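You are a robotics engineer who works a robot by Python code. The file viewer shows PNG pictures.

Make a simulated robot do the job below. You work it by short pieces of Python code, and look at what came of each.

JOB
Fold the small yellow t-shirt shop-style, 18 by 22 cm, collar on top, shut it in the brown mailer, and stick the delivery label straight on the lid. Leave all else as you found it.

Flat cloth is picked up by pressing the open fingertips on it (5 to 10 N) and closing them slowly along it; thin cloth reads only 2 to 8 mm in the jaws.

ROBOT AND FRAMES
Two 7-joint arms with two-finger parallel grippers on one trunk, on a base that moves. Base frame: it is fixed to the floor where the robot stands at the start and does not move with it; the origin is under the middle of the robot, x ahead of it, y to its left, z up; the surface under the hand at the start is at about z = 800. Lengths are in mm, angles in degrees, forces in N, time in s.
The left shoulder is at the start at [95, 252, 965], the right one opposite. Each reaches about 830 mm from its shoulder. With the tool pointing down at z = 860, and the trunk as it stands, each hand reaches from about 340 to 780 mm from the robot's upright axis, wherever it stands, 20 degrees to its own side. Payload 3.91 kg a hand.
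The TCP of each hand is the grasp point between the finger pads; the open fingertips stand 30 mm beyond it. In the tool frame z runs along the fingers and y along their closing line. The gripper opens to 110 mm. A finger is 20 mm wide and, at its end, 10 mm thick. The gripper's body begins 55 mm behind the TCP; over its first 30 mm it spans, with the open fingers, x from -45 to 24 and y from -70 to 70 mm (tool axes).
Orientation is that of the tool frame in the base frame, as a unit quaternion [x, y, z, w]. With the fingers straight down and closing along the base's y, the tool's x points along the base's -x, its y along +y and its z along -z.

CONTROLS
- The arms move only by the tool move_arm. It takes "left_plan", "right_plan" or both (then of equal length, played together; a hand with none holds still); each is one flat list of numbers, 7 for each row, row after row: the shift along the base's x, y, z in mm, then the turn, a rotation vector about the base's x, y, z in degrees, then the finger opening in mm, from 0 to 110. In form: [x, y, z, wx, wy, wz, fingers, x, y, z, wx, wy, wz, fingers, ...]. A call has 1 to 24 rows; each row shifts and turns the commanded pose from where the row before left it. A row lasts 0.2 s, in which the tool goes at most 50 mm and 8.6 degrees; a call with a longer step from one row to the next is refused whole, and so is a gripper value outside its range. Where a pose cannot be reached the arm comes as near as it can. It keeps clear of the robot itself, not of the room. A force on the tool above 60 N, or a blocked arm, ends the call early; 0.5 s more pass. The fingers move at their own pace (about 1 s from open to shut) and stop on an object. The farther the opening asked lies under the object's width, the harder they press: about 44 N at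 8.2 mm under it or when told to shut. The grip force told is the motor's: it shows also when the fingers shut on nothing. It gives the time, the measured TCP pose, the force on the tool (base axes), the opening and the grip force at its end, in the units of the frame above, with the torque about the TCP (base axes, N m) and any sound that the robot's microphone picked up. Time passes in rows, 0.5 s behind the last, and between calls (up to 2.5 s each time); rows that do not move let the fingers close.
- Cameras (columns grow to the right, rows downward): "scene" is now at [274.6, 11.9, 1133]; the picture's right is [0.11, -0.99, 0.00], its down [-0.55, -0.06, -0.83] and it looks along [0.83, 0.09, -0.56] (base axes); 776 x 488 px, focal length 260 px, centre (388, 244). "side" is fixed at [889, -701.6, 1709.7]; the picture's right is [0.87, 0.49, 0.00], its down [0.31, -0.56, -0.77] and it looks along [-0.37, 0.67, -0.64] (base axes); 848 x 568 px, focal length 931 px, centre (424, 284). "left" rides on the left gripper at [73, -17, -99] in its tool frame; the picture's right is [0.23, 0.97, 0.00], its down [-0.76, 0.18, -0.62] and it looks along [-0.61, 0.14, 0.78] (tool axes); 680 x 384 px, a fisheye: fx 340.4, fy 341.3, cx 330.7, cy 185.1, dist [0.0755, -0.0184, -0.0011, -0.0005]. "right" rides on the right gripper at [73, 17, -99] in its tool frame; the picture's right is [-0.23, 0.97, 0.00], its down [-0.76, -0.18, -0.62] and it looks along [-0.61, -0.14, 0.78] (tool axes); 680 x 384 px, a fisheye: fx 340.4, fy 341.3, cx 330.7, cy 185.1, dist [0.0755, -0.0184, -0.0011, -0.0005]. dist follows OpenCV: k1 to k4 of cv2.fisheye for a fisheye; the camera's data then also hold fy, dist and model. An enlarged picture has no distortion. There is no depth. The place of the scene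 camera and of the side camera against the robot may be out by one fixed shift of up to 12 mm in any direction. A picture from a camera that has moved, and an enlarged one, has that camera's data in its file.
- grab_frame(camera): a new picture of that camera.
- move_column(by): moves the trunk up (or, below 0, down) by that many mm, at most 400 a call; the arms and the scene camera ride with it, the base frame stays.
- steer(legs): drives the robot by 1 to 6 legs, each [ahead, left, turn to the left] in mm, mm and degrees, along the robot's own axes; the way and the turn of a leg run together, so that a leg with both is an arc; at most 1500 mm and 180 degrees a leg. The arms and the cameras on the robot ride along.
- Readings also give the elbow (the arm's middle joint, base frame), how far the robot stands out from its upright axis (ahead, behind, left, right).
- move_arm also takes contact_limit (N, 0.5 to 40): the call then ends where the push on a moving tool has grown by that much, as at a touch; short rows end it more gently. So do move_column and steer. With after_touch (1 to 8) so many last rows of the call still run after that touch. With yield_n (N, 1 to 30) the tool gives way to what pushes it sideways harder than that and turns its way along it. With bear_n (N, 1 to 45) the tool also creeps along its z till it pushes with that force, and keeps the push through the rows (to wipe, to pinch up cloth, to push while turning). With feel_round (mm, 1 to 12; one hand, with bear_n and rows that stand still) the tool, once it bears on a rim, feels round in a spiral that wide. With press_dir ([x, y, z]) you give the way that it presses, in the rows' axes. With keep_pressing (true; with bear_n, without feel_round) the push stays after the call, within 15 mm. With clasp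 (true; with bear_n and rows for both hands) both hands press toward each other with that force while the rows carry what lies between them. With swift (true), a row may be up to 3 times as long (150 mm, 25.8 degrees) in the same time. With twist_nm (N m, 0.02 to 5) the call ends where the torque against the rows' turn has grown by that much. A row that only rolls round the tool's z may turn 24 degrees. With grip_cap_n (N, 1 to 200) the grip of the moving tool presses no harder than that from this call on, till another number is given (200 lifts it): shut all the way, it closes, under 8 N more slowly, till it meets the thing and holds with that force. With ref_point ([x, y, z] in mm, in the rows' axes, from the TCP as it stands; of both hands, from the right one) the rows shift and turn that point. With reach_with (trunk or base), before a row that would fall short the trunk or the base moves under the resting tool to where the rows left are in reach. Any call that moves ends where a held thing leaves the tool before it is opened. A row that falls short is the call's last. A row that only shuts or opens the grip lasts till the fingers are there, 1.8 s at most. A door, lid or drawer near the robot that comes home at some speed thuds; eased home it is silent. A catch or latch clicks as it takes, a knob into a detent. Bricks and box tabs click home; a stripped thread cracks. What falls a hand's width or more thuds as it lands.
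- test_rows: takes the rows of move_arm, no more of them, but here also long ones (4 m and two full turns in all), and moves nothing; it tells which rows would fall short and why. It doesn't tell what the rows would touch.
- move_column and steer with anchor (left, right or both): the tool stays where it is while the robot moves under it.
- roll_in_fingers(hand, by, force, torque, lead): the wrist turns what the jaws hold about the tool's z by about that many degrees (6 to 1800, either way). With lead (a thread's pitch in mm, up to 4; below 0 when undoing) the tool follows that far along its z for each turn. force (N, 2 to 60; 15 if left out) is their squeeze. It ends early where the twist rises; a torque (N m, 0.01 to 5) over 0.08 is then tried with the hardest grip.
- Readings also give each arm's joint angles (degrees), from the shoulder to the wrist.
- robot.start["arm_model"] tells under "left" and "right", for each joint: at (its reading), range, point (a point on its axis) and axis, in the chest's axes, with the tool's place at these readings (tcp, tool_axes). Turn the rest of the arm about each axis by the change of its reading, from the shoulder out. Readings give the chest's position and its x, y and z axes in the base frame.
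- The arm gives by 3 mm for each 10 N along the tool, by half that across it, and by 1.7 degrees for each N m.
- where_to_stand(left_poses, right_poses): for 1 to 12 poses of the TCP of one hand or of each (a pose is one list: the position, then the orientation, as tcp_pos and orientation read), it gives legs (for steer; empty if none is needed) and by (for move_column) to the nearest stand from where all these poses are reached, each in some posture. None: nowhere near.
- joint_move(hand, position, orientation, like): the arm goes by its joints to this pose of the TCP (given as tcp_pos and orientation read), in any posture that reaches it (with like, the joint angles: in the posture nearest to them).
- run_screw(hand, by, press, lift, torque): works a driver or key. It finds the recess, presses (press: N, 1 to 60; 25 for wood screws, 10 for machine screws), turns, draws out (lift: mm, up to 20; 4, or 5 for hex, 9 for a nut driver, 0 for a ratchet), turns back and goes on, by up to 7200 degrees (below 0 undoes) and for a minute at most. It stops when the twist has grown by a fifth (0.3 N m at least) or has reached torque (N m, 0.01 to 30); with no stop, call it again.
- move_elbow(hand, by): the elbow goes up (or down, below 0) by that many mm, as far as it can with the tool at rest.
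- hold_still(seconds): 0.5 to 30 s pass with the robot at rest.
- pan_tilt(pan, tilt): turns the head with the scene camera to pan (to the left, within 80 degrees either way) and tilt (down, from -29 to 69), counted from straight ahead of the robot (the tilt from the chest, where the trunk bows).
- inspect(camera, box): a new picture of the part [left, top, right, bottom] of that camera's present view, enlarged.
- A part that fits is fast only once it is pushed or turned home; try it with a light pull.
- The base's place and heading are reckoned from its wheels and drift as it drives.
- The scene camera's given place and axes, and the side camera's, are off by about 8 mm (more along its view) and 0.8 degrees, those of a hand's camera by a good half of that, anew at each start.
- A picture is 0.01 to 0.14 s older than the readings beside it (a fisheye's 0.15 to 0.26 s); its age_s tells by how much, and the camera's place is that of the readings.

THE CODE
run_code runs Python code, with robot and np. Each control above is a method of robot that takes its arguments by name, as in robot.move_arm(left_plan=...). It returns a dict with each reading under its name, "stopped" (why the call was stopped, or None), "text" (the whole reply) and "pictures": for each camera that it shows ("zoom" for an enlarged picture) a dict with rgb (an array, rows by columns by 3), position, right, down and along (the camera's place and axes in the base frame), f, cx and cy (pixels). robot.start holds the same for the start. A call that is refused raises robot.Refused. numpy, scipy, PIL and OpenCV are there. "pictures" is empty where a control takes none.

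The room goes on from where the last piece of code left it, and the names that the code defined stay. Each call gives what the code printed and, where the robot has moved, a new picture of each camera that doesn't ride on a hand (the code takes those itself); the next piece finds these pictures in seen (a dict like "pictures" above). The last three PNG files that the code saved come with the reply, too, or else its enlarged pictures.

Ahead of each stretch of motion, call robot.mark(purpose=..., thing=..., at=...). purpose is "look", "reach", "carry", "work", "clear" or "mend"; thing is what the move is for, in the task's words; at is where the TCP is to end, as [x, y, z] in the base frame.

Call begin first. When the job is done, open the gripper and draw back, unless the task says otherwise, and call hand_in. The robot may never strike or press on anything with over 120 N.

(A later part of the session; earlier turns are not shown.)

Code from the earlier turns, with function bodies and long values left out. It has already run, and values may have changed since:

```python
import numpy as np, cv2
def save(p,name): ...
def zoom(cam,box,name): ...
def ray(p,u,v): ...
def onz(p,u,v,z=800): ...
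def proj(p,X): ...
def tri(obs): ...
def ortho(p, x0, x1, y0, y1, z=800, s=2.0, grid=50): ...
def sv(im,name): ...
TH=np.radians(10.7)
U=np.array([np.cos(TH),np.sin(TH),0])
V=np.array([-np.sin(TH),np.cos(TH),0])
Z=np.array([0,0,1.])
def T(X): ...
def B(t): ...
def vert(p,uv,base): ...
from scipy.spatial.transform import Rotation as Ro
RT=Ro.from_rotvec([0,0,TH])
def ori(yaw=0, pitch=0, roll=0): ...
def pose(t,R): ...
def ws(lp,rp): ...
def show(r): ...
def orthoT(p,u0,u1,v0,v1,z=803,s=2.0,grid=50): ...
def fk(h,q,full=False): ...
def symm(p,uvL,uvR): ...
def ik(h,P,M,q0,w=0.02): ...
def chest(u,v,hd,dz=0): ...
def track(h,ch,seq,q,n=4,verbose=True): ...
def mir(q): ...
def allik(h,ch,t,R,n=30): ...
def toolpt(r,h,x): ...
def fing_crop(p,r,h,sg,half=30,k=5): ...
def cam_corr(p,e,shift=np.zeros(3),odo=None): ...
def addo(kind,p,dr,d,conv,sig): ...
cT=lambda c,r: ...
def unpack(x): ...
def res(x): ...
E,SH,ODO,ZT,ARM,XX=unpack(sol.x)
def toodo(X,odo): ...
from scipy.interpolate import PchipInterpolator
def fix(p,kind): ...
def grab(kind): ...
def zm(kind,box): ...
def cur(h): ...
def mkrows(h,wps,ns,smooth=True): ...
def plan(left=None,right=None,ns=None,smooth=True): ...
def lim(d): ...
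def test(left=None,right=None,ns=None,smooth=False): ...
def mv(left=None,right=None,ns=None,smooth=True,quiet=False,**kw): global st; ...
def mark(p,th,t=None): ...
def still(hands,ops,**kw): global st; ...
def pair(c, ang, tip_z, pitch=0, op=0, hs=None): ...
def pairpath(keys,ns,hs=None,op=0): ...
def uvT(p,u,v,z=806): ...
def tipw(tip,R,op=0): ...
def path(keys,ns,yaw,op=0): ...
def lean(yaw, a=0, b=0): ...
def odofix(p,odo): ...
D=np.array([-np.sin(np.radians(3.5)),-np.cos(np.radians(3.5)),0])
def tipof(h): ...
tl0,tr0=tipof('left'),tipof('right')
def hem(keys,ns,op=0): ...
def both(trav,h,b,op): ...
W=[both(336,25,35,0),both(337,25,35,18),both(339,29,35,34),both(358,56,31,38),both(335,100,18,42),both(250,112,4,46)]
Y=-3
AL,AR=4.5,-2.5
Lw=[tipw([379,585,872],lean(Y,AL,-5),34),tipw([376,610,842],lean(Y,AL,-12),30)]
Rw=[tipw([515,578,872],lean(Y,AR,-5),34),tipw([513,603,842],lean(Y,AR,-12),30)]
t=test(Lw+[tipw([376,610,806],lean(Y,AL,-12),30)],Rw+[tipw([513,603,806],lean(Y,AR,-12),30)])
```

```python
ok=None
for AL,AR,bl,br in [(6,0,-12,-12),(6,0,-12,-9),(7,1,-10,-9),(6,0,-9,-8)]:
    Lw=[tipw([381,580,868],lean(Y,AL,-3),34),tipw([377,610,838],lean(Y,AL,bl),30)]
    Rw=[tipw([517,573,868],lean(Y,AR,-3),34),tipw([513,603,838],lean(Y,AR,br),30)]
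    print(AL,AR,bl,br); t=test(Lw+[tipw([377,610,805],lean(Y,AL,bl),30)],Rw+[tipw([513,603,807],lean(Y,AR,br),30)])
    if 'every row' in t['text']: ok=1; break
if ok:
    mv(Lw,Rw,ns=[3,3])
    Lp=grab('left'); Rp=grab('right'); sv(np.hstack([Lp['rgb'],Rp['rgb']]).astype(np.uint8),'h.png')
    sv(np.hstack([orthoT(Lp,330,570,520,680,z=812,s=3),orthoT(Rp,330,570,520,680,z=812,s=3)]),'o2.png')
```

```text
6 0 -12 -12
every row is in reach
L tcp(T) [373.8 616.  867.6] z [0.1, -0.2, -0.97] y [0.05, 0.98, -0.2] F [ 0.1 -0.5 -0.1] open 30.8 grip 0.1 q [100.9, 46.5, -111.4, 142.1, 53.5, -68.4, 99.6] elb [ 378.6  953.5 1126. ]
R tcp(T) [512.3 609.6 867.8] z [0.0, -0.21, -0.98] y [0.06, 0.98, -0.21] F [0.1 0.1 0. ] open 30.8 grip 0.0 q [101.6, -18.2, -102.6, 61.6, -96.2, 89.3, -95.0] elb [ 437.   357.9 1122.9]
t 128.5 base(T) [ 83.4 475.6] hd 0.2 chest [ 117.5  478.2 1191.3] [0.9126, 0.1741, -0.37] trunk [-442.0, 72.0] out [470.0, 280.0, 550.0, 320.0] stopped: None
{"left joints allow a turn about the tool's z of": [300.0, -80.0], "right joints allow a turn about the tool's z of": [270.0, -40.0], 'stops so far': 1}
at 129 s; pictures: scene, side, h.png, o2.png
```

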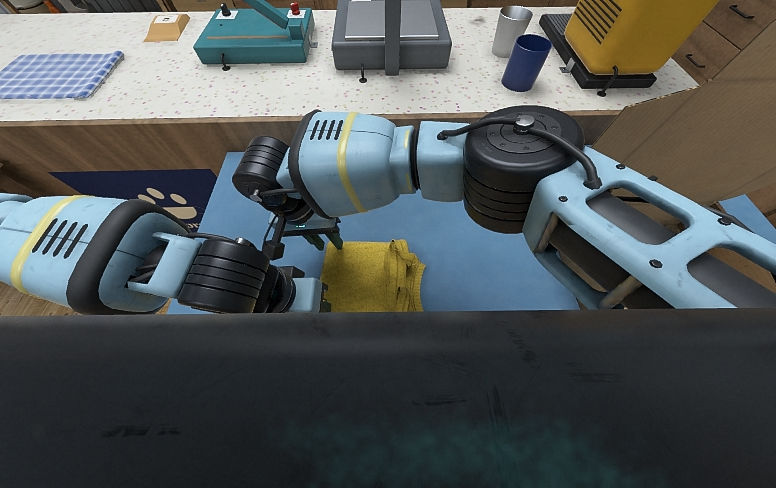

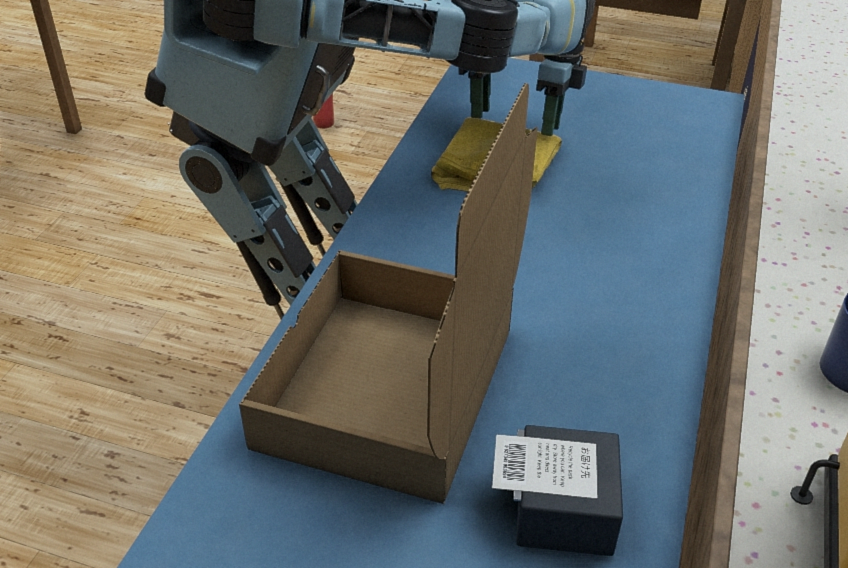

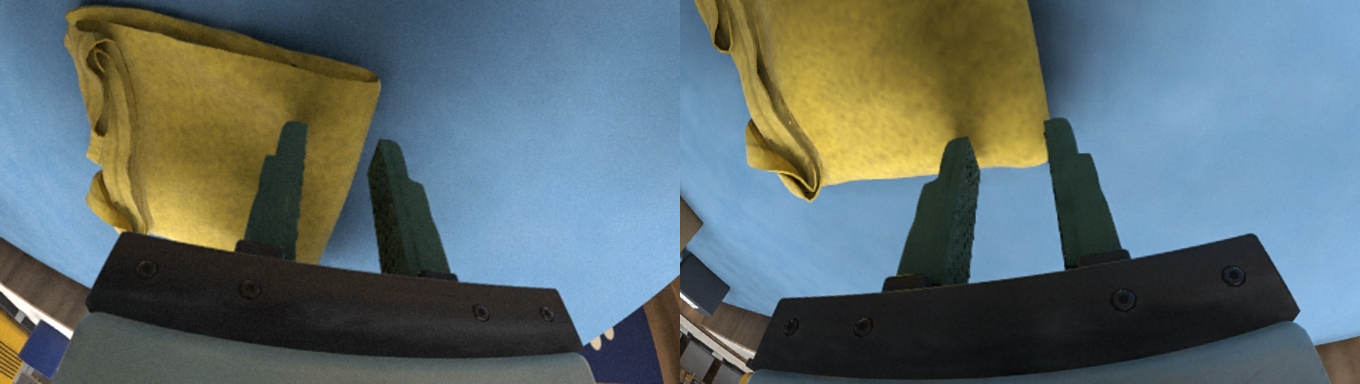

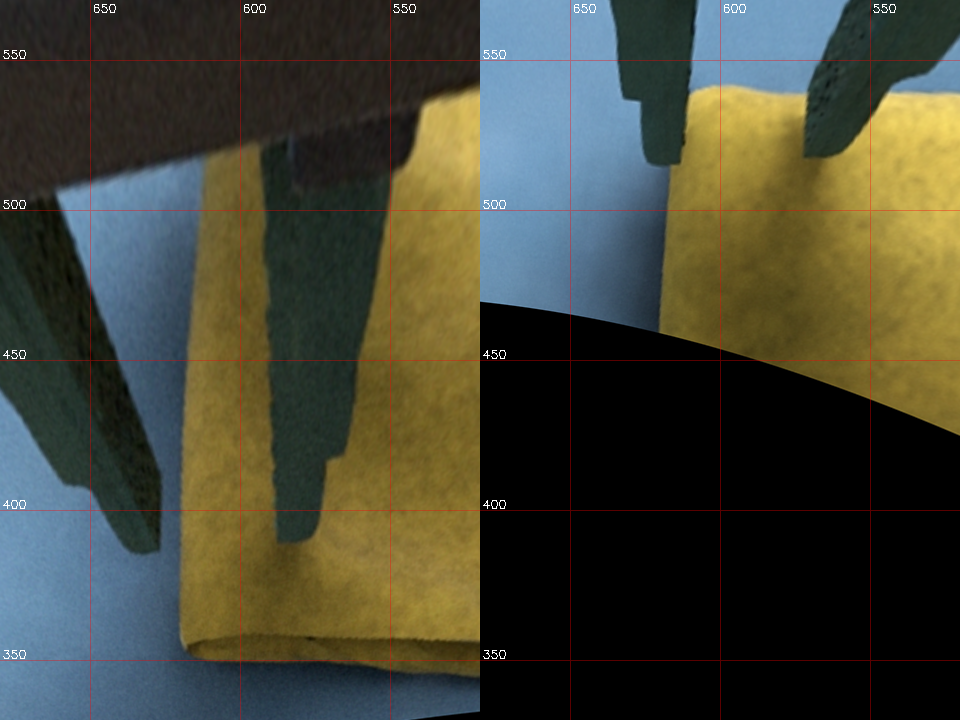

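```python
Lw=[tipw([377,610,824],lean(Y,AL,-12),30),tipw([377,609.5,813],lean(Y,AL,-12),30)]
Rw=[tipw([513,607,825],lean(Y,AR,-12),30),tipw([513,606.5,815],lean(Y,AR,-12),30)]
mv(Lw,Rw,ns=[2,2],quiet=True)
still(['left','right'],[30]*4+[26,22,18,14,10,5,0,0,0],bear_n=6)
Lp=grab('left'); Rp=grab('right'); sv(np.hstack([Lp['rgb'],Rp['rgb']]).astype(np.uint8),'h.png')
save(zm('left',[250,40,430,180]),'a.png'); save(zm('side',[420,90,580,200]),'z.png')
```

```text
L tcp(T) [375.2 614.6 840.8] z [0.11, -0.22, -0.97] y [0.05, 0.98, -0.21] F [ 0.4 -0.9  6.9] open 6.9 grip 37.7 q [96.7, 46.4, -112.4, 139.2, 48.5, -66.1, 99.0] elb [ 373.6  953.2 1107.9]
R tcp(T) [512.4 611.4 841.4] z [0.0, -0.21, -0.98] y [0.05, 0.98, -0.21] F [-0.3 -0.7  6.3] open 8.2 grip 18.4 q [94.1, -18.7, -97.4, 57.8, -105.7, 92.0, -98.1] elb [ 426.6  362.1 1087. ]
t 138.3 base(T) [ 83.5 475.7] hd 0.2 chest [ 117.   477.8 1191. ] [0.9125, 0.1743, -0.3701] trunk [-442.0, 72.0] out [470.0, 280.0, 550.0, 320.0] stopped: None
{'left_mean force': [0.63, -0.4, 6.24], 'right_mean force': [-0.11, -0.86, 6.11], "left joints allow a turn about the tool's z of": [300.0, -130.0], "right joints allow a turn about the tool's z of": [180.0, -20.0], 'stops so far': 1}
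at 138 s; pictures: scene, side, h.png, a.png, z.png
```

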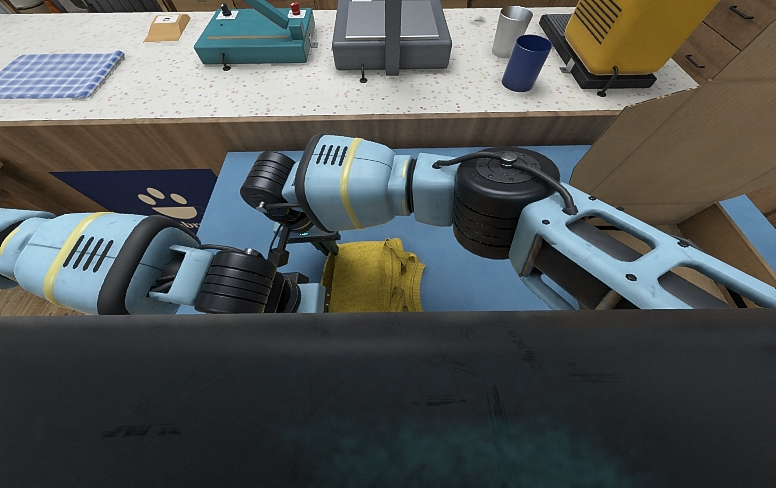

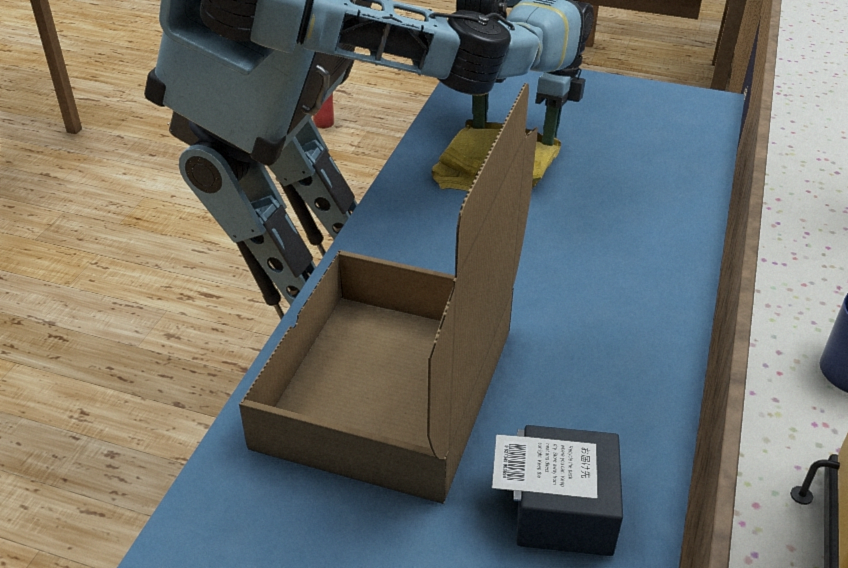

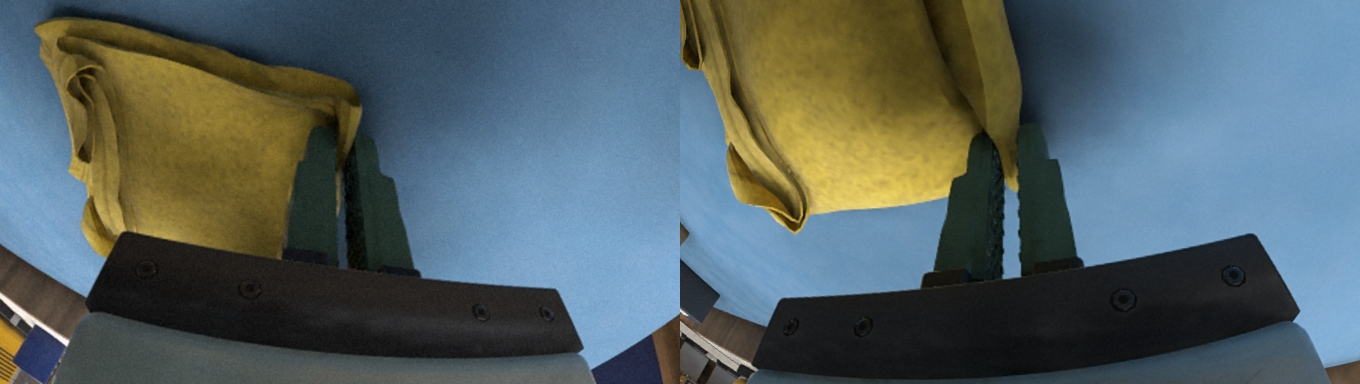

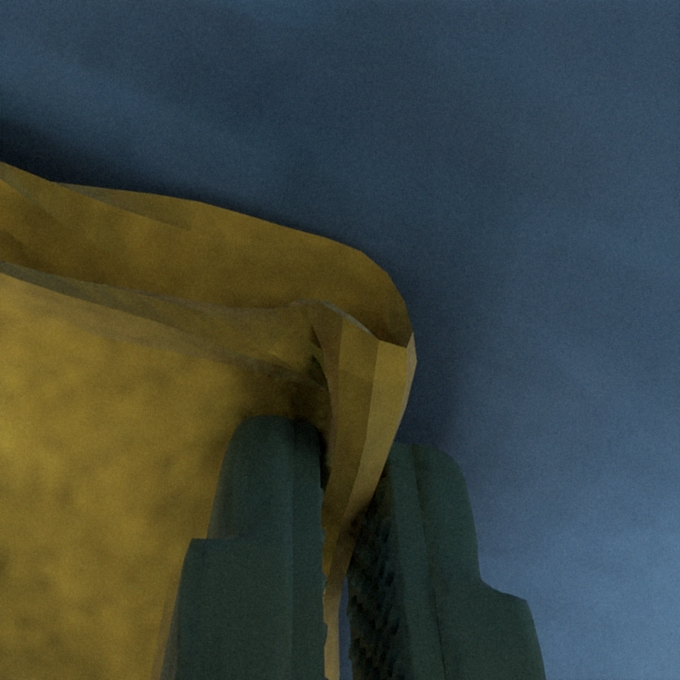

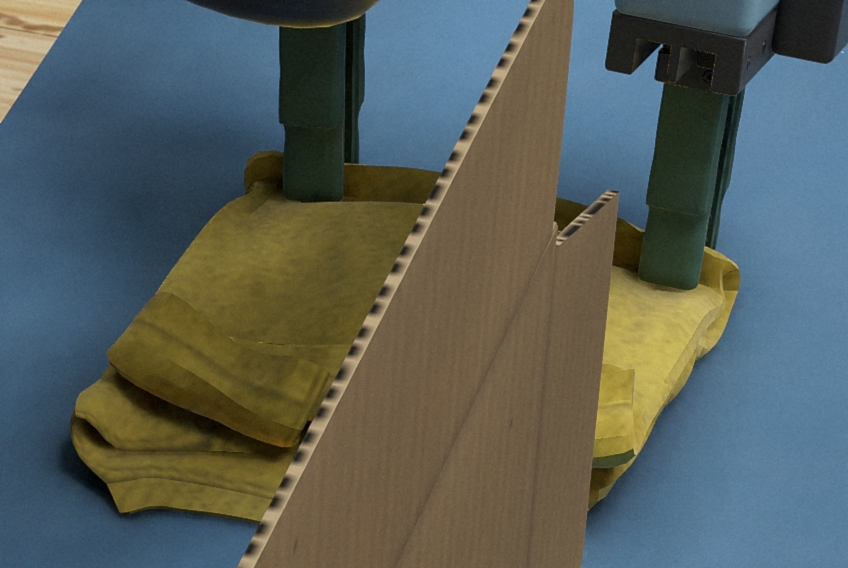

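```python
tl0,tr0=tipof('left'),tipof('right'); print(tl0,tr0)
def hang(keys,ns,op=0):
    # keys: du,dv,dz, lean a added, lean b, yaw of the pair
    k=np.r_[0,np.cumsum(ns)]; K=PchipInterpolator(k,np.array(keys,float))(np.arange(1,k[-1]+1)); Ls=[];Rs=[]
    c=(tl0+tr0)/2
    for a in K:
        Rz=Ro.from_euler('z',a[5],degrees=True)
        Ls.append(tipw(c+Rz.apply(tl0-c)+a[:3],Rz*lean(Y,AL+a[3],a[4]),op)); Rs.append(tipw(c+Rz.apply(tr0-c)+a[:3],Rz*lean(Y,AR+a[3],a[4]),op))
    return Ls,Rs,[1]*len(K)
mark('carry','folded t-shirt',[510,-150,850])
l,r_,ns=hang([(0,0,0,0,-12,0),(6,-14,22,0,-9,0),(30,-55,110,0,-3,0.5),(52,-55,220,2,0,1.2),(62,-30,325,4,0,1.5)],[3,5,5,5])
t=test(l,r_)
if 'every row' in t['text']:
    mv(l,r_,ns,smooth=False)
    Lp=grab('left'); Rp=grab('right'); sv(np.hstack([Lp['rgb'],Rp['rgb']]).astype(np.uint8),'h.png')
    save(zm('side',[420,0,680,190]),'z.png'); save(zm('scene',[200,60,460,300]),'a.png')
```

```text
[378.5 608.1 811.7] [512.5 605.  812.1]
every row is in reach
L tcp(T) [ 434.6  577.6 1164.6] z [0.16, 0.01, -0.99] y [0.02, 1.0, 0.01] F [ 0.6 -0.  -0.3] open 6.5 grip 35.9 q [133.3, 31.4, -78.5, 124.4, 108.7, -99.1, 93.9] elb [ 412.5  879.6 1297.8]
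R tcp(T) [ 573.3  577.3 1164.4] z [0.07, 0.0, -1.0] y [0.03, 1.0, 0.01] F [-0.8 -0.3 -0.4] open 6.9 grip 12.9 q [127.5, -7.3, -80.1, 64.0, -83.0, 102.2, -105.4] elb [ 450.4  298.6 1275.9]
t 142.4 base(T) [ 83.4 475.7] hd 0.2 chest [ 118.2  478.5 1190.3] [0.9116, 0.1739, -0.3724] trunk [-442.0, 72.0] out [530.0, 280.0, 470.0, 310.0] stopped: None
{"left joints allow a turn about the tool's z of": [270.0, -80.0], "right joints allow a turn about the tool's z of": [280.0, -60.0], 'stops so far': 1}
at 144 s; pictures: scene, side, h.png, z.png, a.png
```

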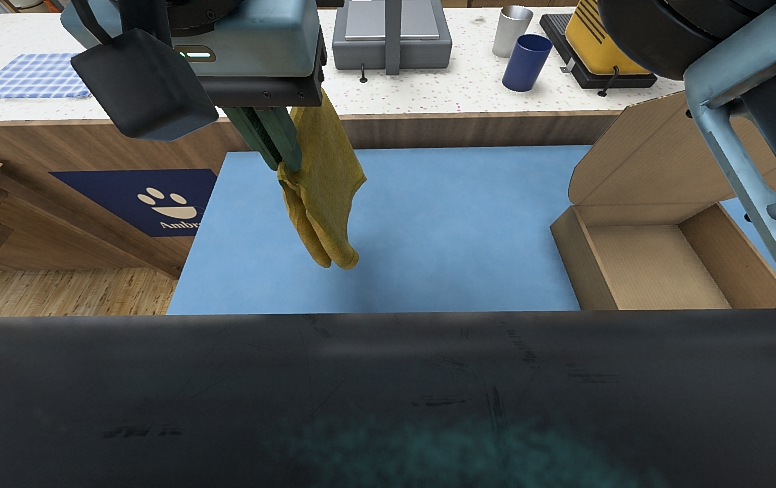

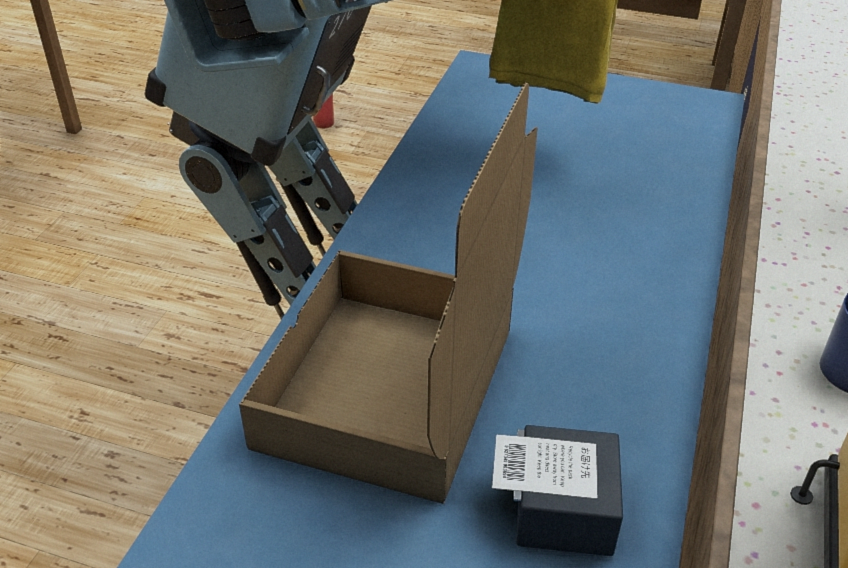

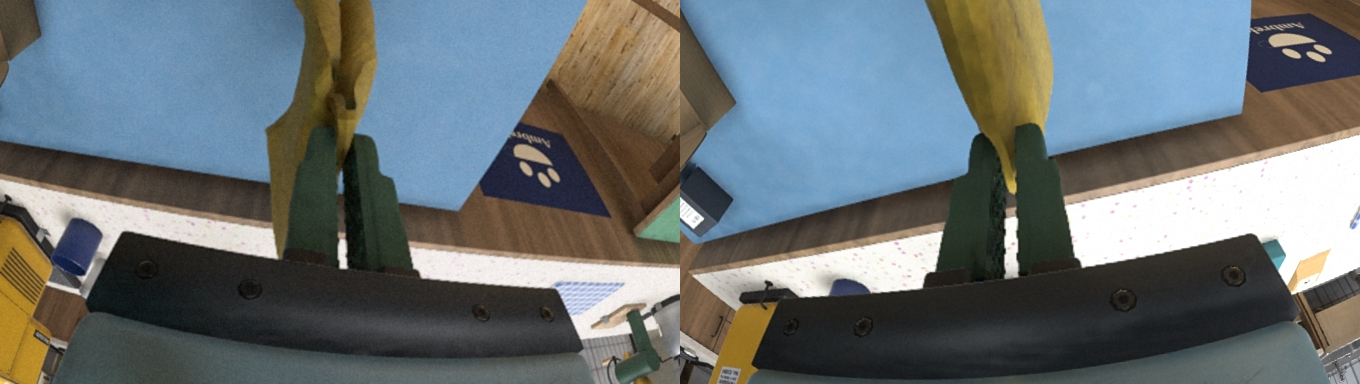

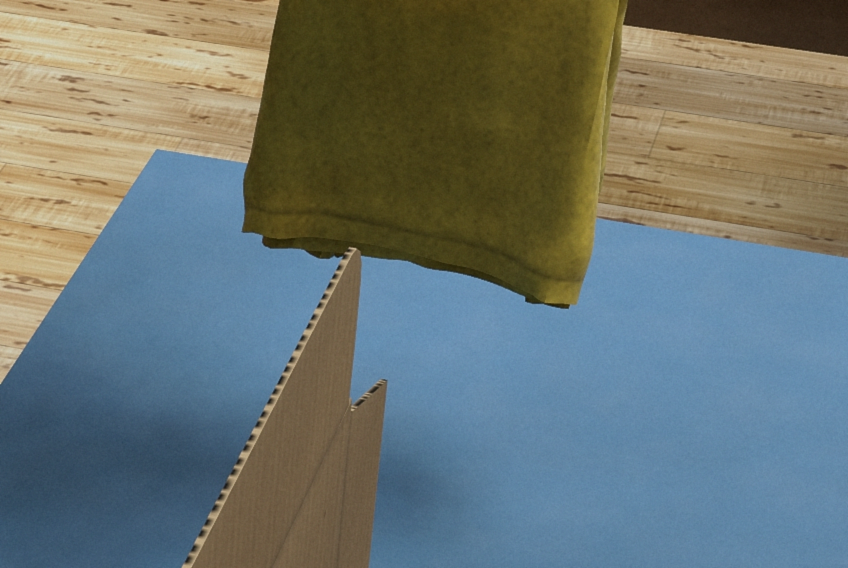

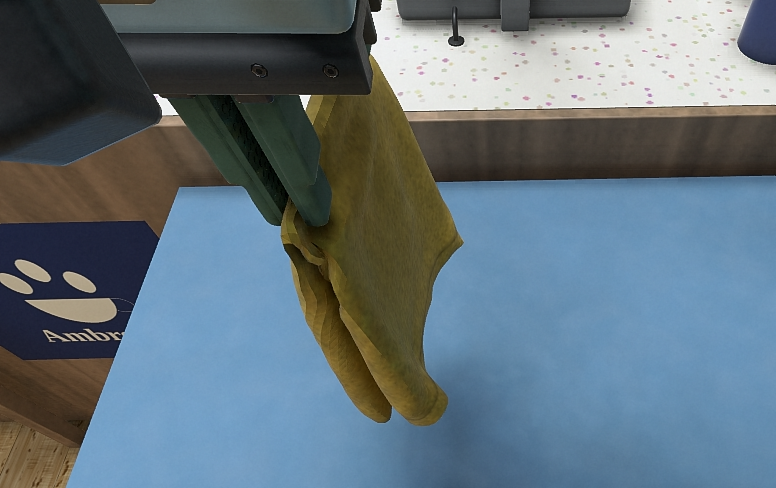

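```python
zb2=zm('scene',[530,130,776,320]); save(zb2,'a.png')
sv(orthoT(zb2,350,640,-250,200,z=885,s=2,grid=50),'o1.png')
sz=odofix(zm('side',[420,0,680,190]),ODO)
for uv in [(243,232),(578,305),(320,257)]:
    o,d=ray(sz,*uv); o=T(o); d=T(d); print(o+d*(565-o[1])/d[1])
```

```text
[403.4 565.  938.5]
[599.5 565.  930. ]
[449.8 565.  931.3]
at 147 s; pictures: a.png, o1.png
```

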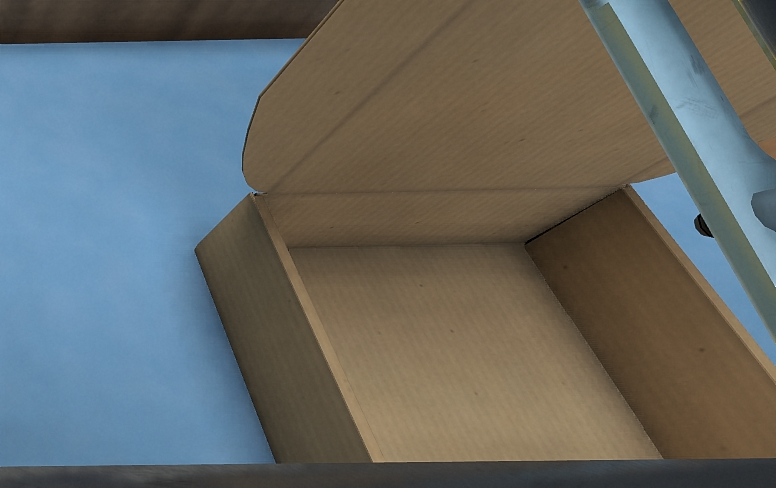

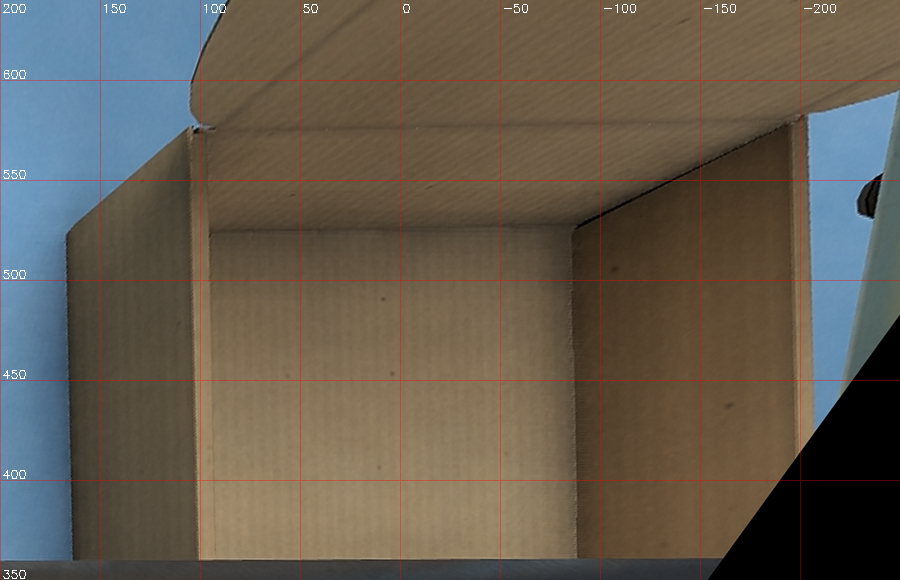

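```python
st=robot.steer(legs=[[-72,-240,0],[0,-295,0]]); show(st)
Lp=grab('left'); Rp=grab('right'); sv(np.hstack([Lp['rgb'],Rp['rgb']]).astype(np.uint8),'h.png')
sc=grab('scene'); sv(orthoT(sc,280,640,-250,200,z=885,s=2,grid=50),'o1.png')
```

```text
L tcp(T) [ 368.    45.8 1163.9] z [0.17, 0.01, -0.99] y [0.01, 1.0, 0.01] F [ 0.4 -0.3 -0.1] open 6.5 grip 36.2 q [133.2, 31.3, -78.5, 124.5, 108.6, -99.0, 94.0] elb [ 342.4  347.5 1297.9]
R tcp(T) [ 506.    47.7 1164.7] z [0.07, 0.01, -1.0] y [0.01, 1.0, 0.01] F [-0.2 -0.2 -0.4] open 6.9 grip 12.7 q [127.5, -7.2, -80.0, 64.2, -83.0, 102.2, -105.2] elb [ 386.4 -232.9 1276. ]
t 153.1 base(T) [ 17.6 -58.1] hd 0.7 chest [  52.6  -56.6 1190.4] [0.9095, 0.185, -0.3722] trunk [-442.0, 73.0] out [530.0, 280.0, 470.0, 310.0] stopped: None
{'stops so far': 1}
at 154 s; pictures: scene, side, h.png, o1.png
```

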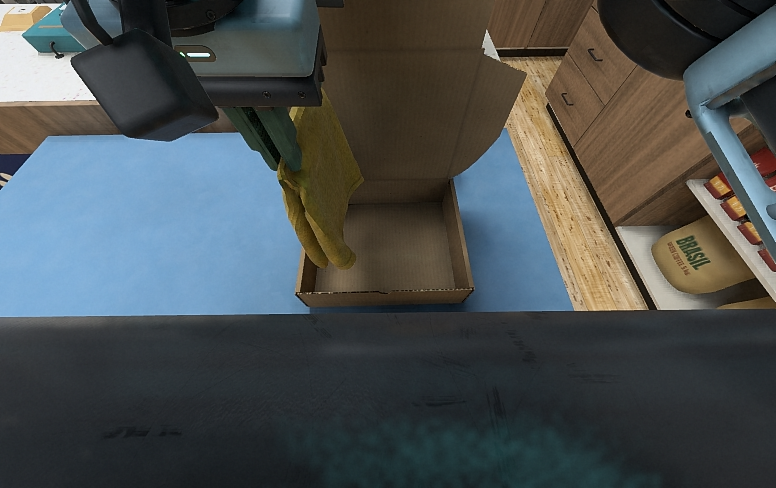

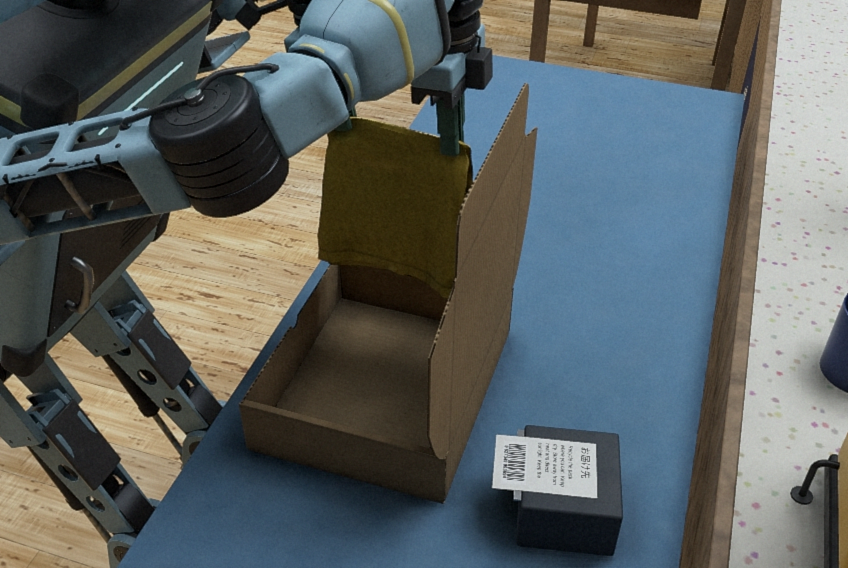

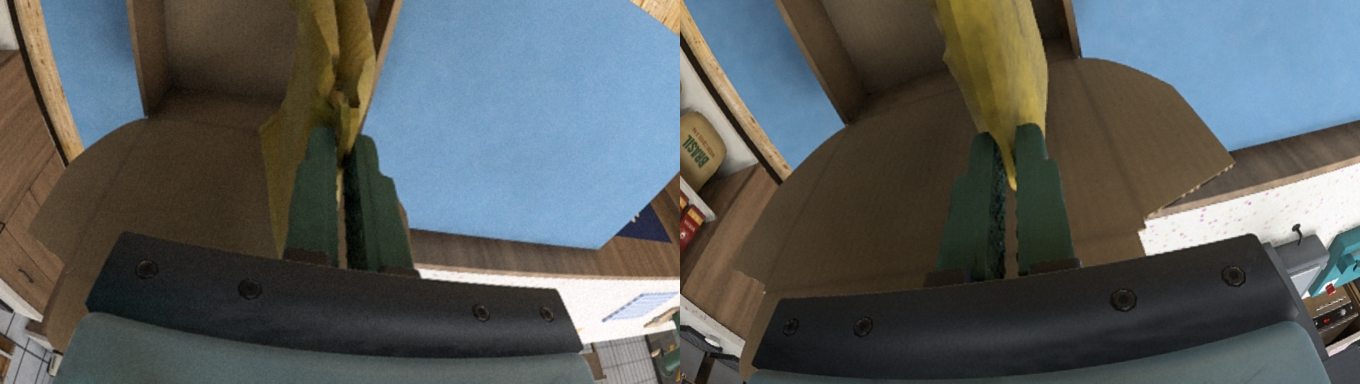

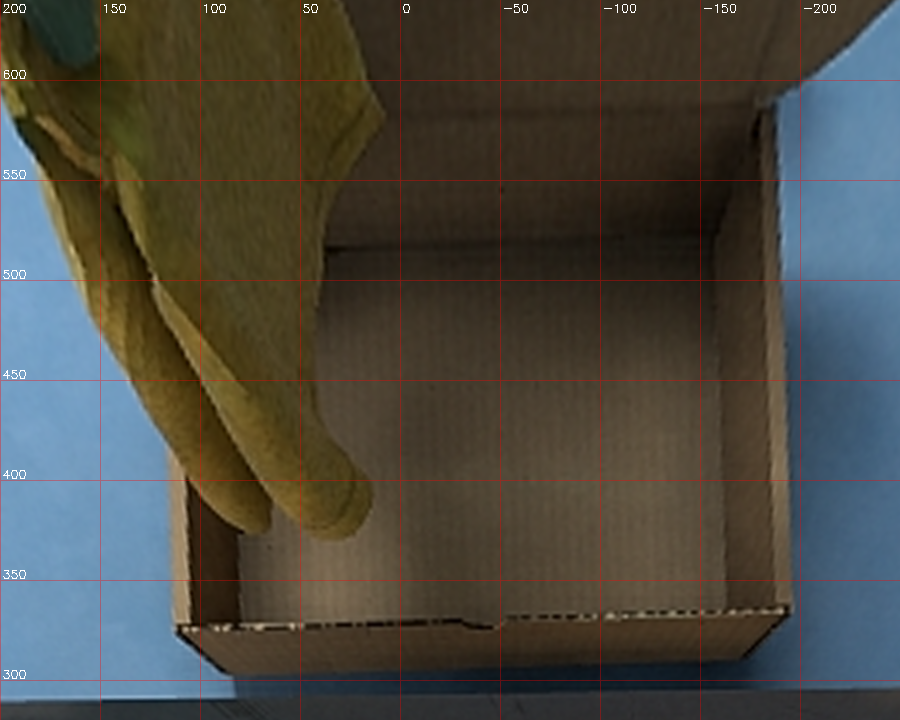

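```python
def setframe(deg):
    global TH,U,V,RT
    TH=np.radians(deg); U=np.array([np.cos(TH),np.sin(TH),0]); V=np.array([-np.sin(TH),np.cos(TH),0]); RT=Ro.from_rotvec([0,0,TH])
setframe(12.4)
print(tipof('left'),tipof('right'))
def lay(keys,ns,op=0):
    # keys: u centre, v, z, lean a added, lean b
    k=np.r_[0,np.cumsum(ns)]; K=PchipInterpolator(k,np.array(keys,float))(np.arange(1,k[-1]+1))
    return [tipw([a[0]-67.5,a[1],a[2]],lean(0,6+a[3],a[4]),op) for a in K],[tipw([a[0]+67.5,a[1],a[2]],lean(0,a[3],a[4]),op) for a in K],[1]*len(K)
mark('carry','folded t-shirt',[515,-154,852])
K1=[(442,34,1135,4,0),(452,72,1075,9,2),(454,78,1020,10,5),(454,60,1004,10,8),(454,30,988,10,12),(454,-10,950,10,16)]
K2=[(454,-10,950,10,16),(454,-60,900,10,18),(454,-122,842,10,13),(454,-148,822,10,8)]
l,r_,ns=lay(K1,[4,4,2,3,3]); l2,r2,ns2=lay(K2,[2,2,2])
t=test(l+l2,r_+r2)
if 'every row' in t['text']:
    mv(l,r_,ns,smooth=False)
    Lp=grab('left'); Rp=grab('right'); sv(np.hstack([Lp['rgb'],Rp['rgb']]).astype(np.uint8),'h.png')
    save(zm('side',[230,200,500,460]),'z.png')
```

```text
[ 374.2   35.  1134.3] [ 509.3   32.8 1134.8]
every row is in reach
L tcp(T) [376.5 -18.5 977.4] z [0.29, 0.26, -0.92] y [0.0, 0.96, 0.28] F [-4.2 -0.3  0.4] open 6.3 grip 34.8 q [116.8, 11.0, -100.2, 122.0, 79.4, -100.3, 109.1] elb [ 404.4  223.4 1208.1]
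R tcp(T) [516.3 -18.6 977.6] z [0.16, 0.27, -0.95] y [-0.0, 0.96, 0.27] F [ 4.5 -0.4 -0.8] open 6.8 grip 12.0 q [107.3, 13.7, -89.0, 92.9, -100.7, 72.8, -99.5] elb [ 393.8 -365.1 1158.9]
t 157.5 base(T) [ 15.9 -58.7] hd 0.7 chest [  50.3  -58.  1191.6] [0.9106, 0.1852, -0.3695] trunk [-442.0, 73.0] out [530.0, 280.0, 360.0, 360.0] stopped: None
{"left joints allow a turn about the tool's z of": [280.0, -60.0], "right joints allow a turn about the tool's z of": [300.0, -70.0], 'stops so far': 1}
at 158 s; pictures: scene, side, h.png, z.png
```

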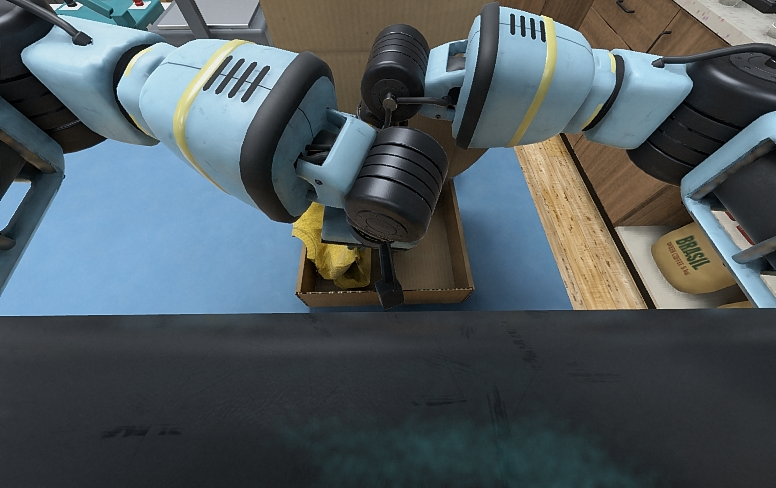

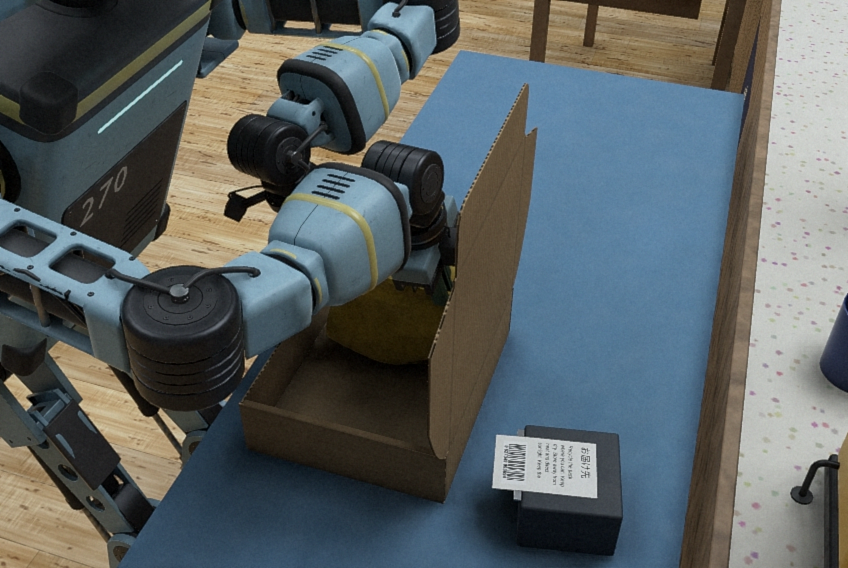

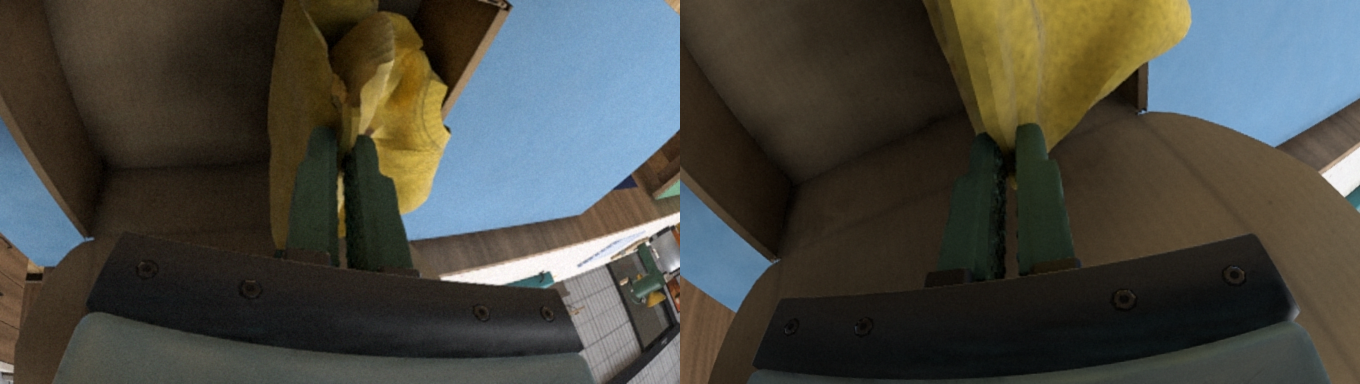

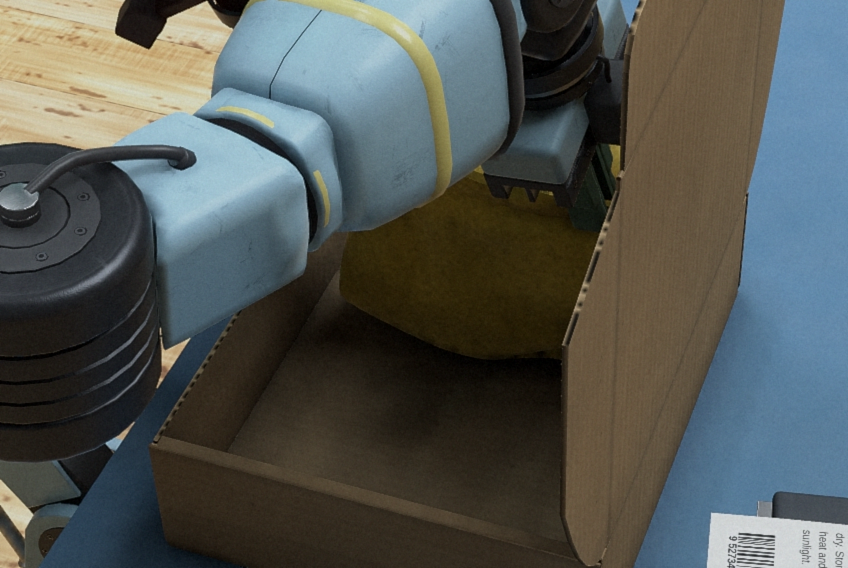

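```python
save(zm('left',[250,0,520,260]),'a.png'); save(zm('scene',[270,180,420,310]),'b.png')
```

```text
at 158 s; pictures: a.png, b.png
```

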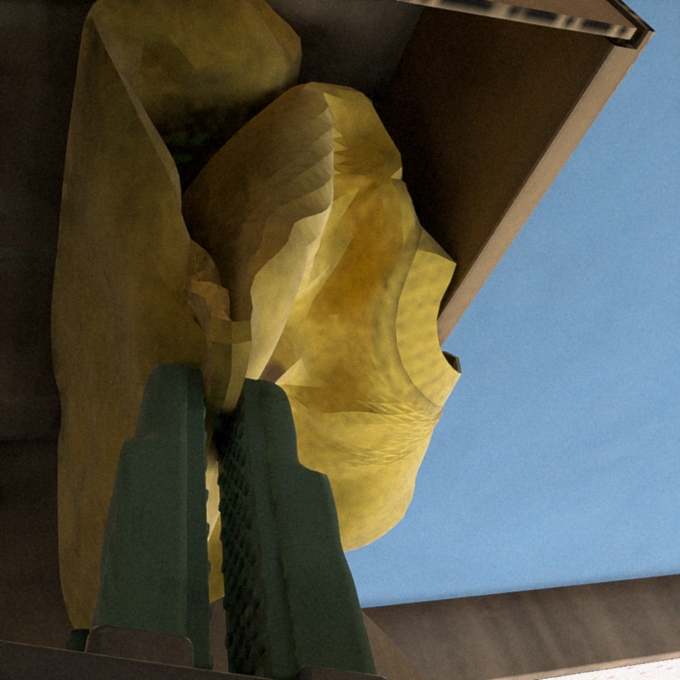

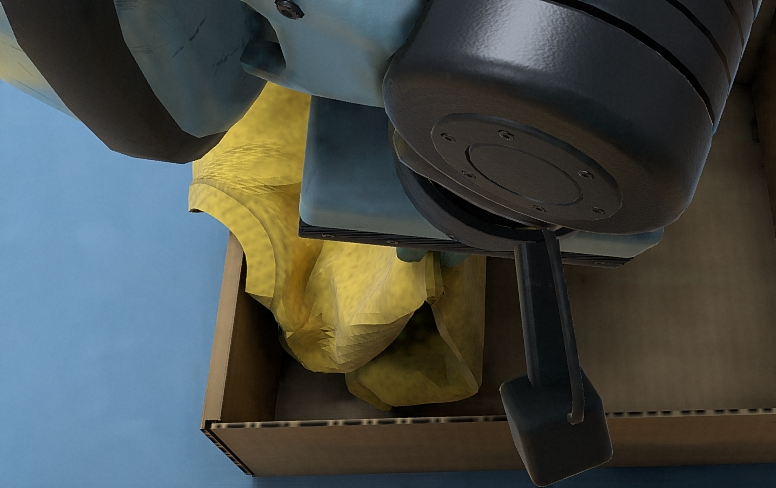

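```python
def lay(keys,ns,op=0,rel=10.5):
    k=np.r_[0,np.cumsum(ns)]; K=PchipInterpolator(k,np.array(keys,float))(np.arange(1,k[-1]+1))
    return [tipw([a[0]-68,a[1],a[2]],lean(0,rel+a[3],a[4]),op) for a in K],[tipw([a[0]+68,a[1],a[2]],lean(0,a[3],a[4]),op) for a in K],[1]*len(K)
mark('mend','folded t-shirt: free it from the rim',[515,0,1102])
l,r_,ns=lay([(454,-10,950,9,16),(454,-10,1010,8,10),(454,-2,1074,8,4)],[3,4])
t=test(l,r_)
if 'every row' in t['text']:
    mv(l,r_,ns,smooth=False)
    Lp=grab('left'); Rp=grab('right'); sv(np.hstack([Lp['rgb'],Rp['rgb']]).astype(np.uint8),'h.png')
    save(zm('scene',[250,130,480,310]),'b.png')
```

```text
every row is in reach
L tcp(T) [ 377.7   -3.5 1103.3] z [0.3, 0.07, -0.95] y [0.0, 1.0, 0.07] F [ 0.1 -0.2 -0.6] open 6.5 grip 35.5 q [126.6, 21.8, -83.3, 127.1, 92.3, -100.2, 104.8] elb [ 383.2  285.6 1267.1]
R tcp(T) [ 517.2   -3.9 1104.4] z [0.15, 0.07, -0.99] y [-0.0, 1.0, 0.07] F [-0.5 -0.1 -0.4] open 6.8 grip 13.0 q [121.8, 3.8, -83.9, 80.8, -88.5, 92.1, -103.0] elb [ 394.2 -307.7 1243.9]
t 160.1 base(T) [ 15.9 -58.6] hd 0.7 chest [  50.9  -57.9 1190.3] [0.9095, 0.1849, -0.3723] trunk [-442.0, 73.0] out [530.0, 280.0, 420.0, 320.0] stopped: None
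{"left joints allow a turn about the tool's z of": [270.0, -70.0], "right joints allow a turn about the tool's z of": [270.0, -60.0], 'stops so far': 1}
at 161 s; pictures: scene, side, h.png, b.png
```

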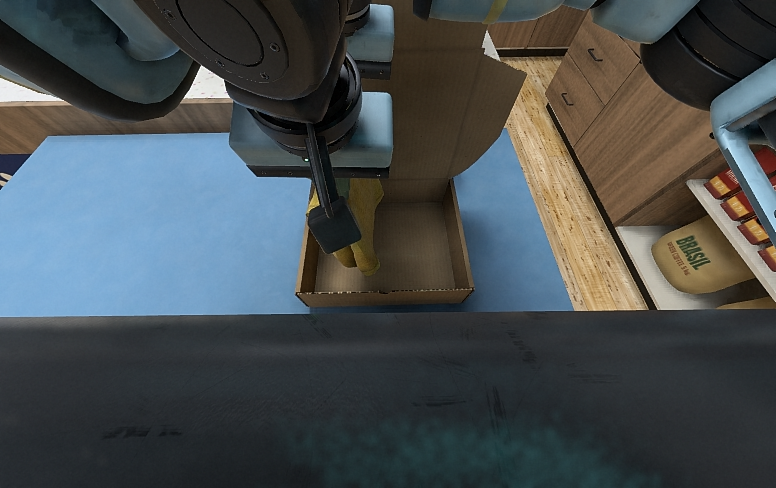

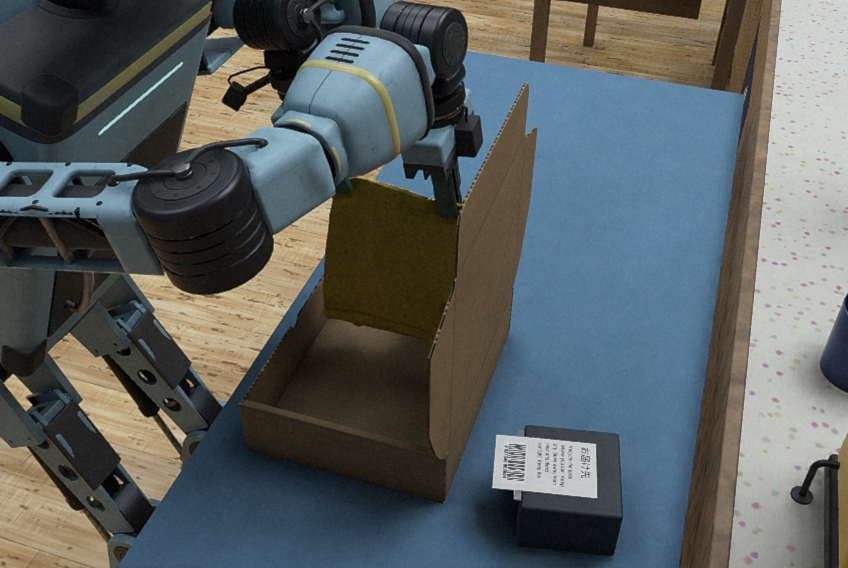

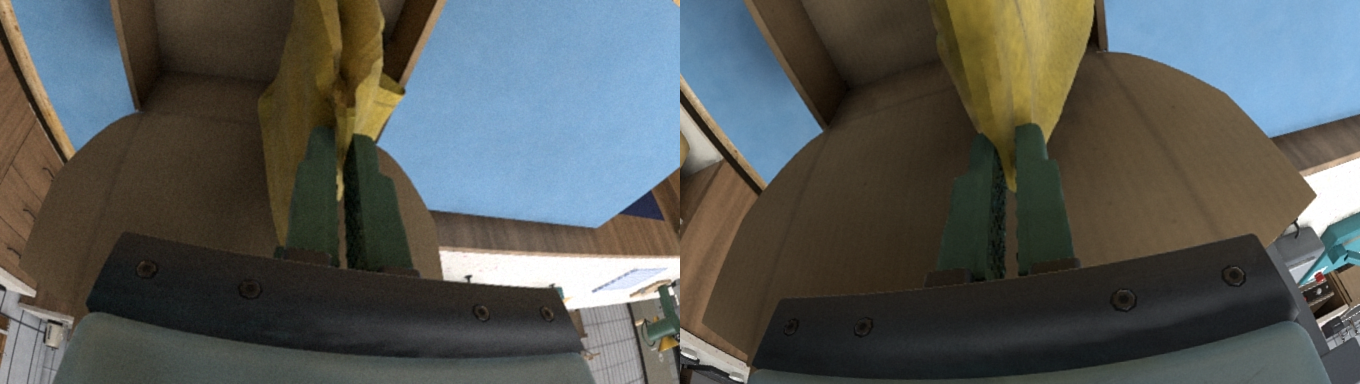

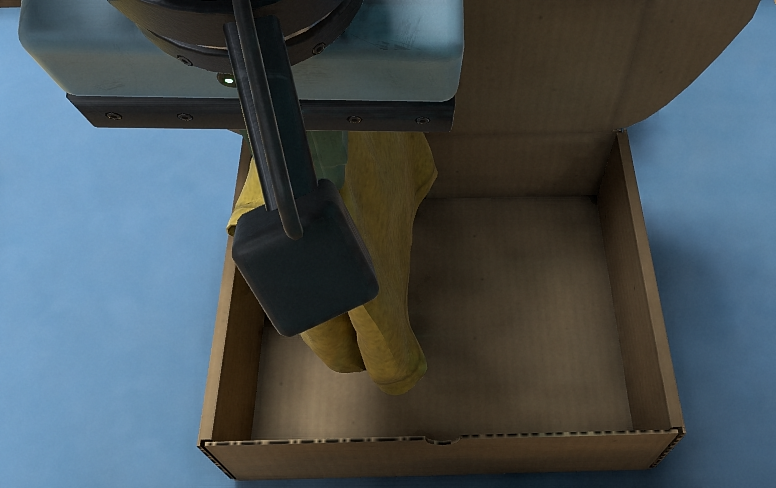

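```python
l,r_,ns=lay([(454,-2,1074,8,4),(454,-16,1090,8,2)],[3])
mv(l,r_,ns,smooth=False)
Lp=grab('left'); Rp=grab('right'); sv(np.hstack([Lp['rgb'],Rp['rgb']]).astype(np.uint8),'h.png')
save(zm('scene',[250,130,480,310]),'b.png')
```

```text
L tcp(T) [ 377.   -16.3 1118.1] z [0.32, 0.03, -0.95] y [-0.0, 1.0, 0.03] F [ 0.4 -0.2 -0.3] open 6.3 grip 35.2 q [128.0, 20.7, -82.0, 125.9, 93.1, -99.0, 105.5] elb [ 382.9  279.4 1276.8]
R tcp(T) [ 517.7  -16.6 1119.1] z [0.14, 0.03, -0.99] y [0.0, 1.0, 0.03] F [-0.4 -0.2 -0.4] open 6.8 grip 11.7 q [123.5, 4.2, -83.8, 80.3, -87.2, 95.1, -104.1] elb [ 391.6 -310.3 1254.9]
t 162.3 base(T) [ 15.9 -58.7] hd 0.7 chest [  50.6  -58.1 1190.8] [0.91, 0.185, -0.3711] trunk [-442.0, 73.0] out [530.0, 280.0, 410.0, 320.0] stopped: None
{"left joints allow a turn about the tool's z of": [270.0, -70.0], "right joints allow a turn about the tool's z of": [280.0, -60.0], 'stops so far': 1}
at 163 s; pictures: scene, side, h.png, b.png
```

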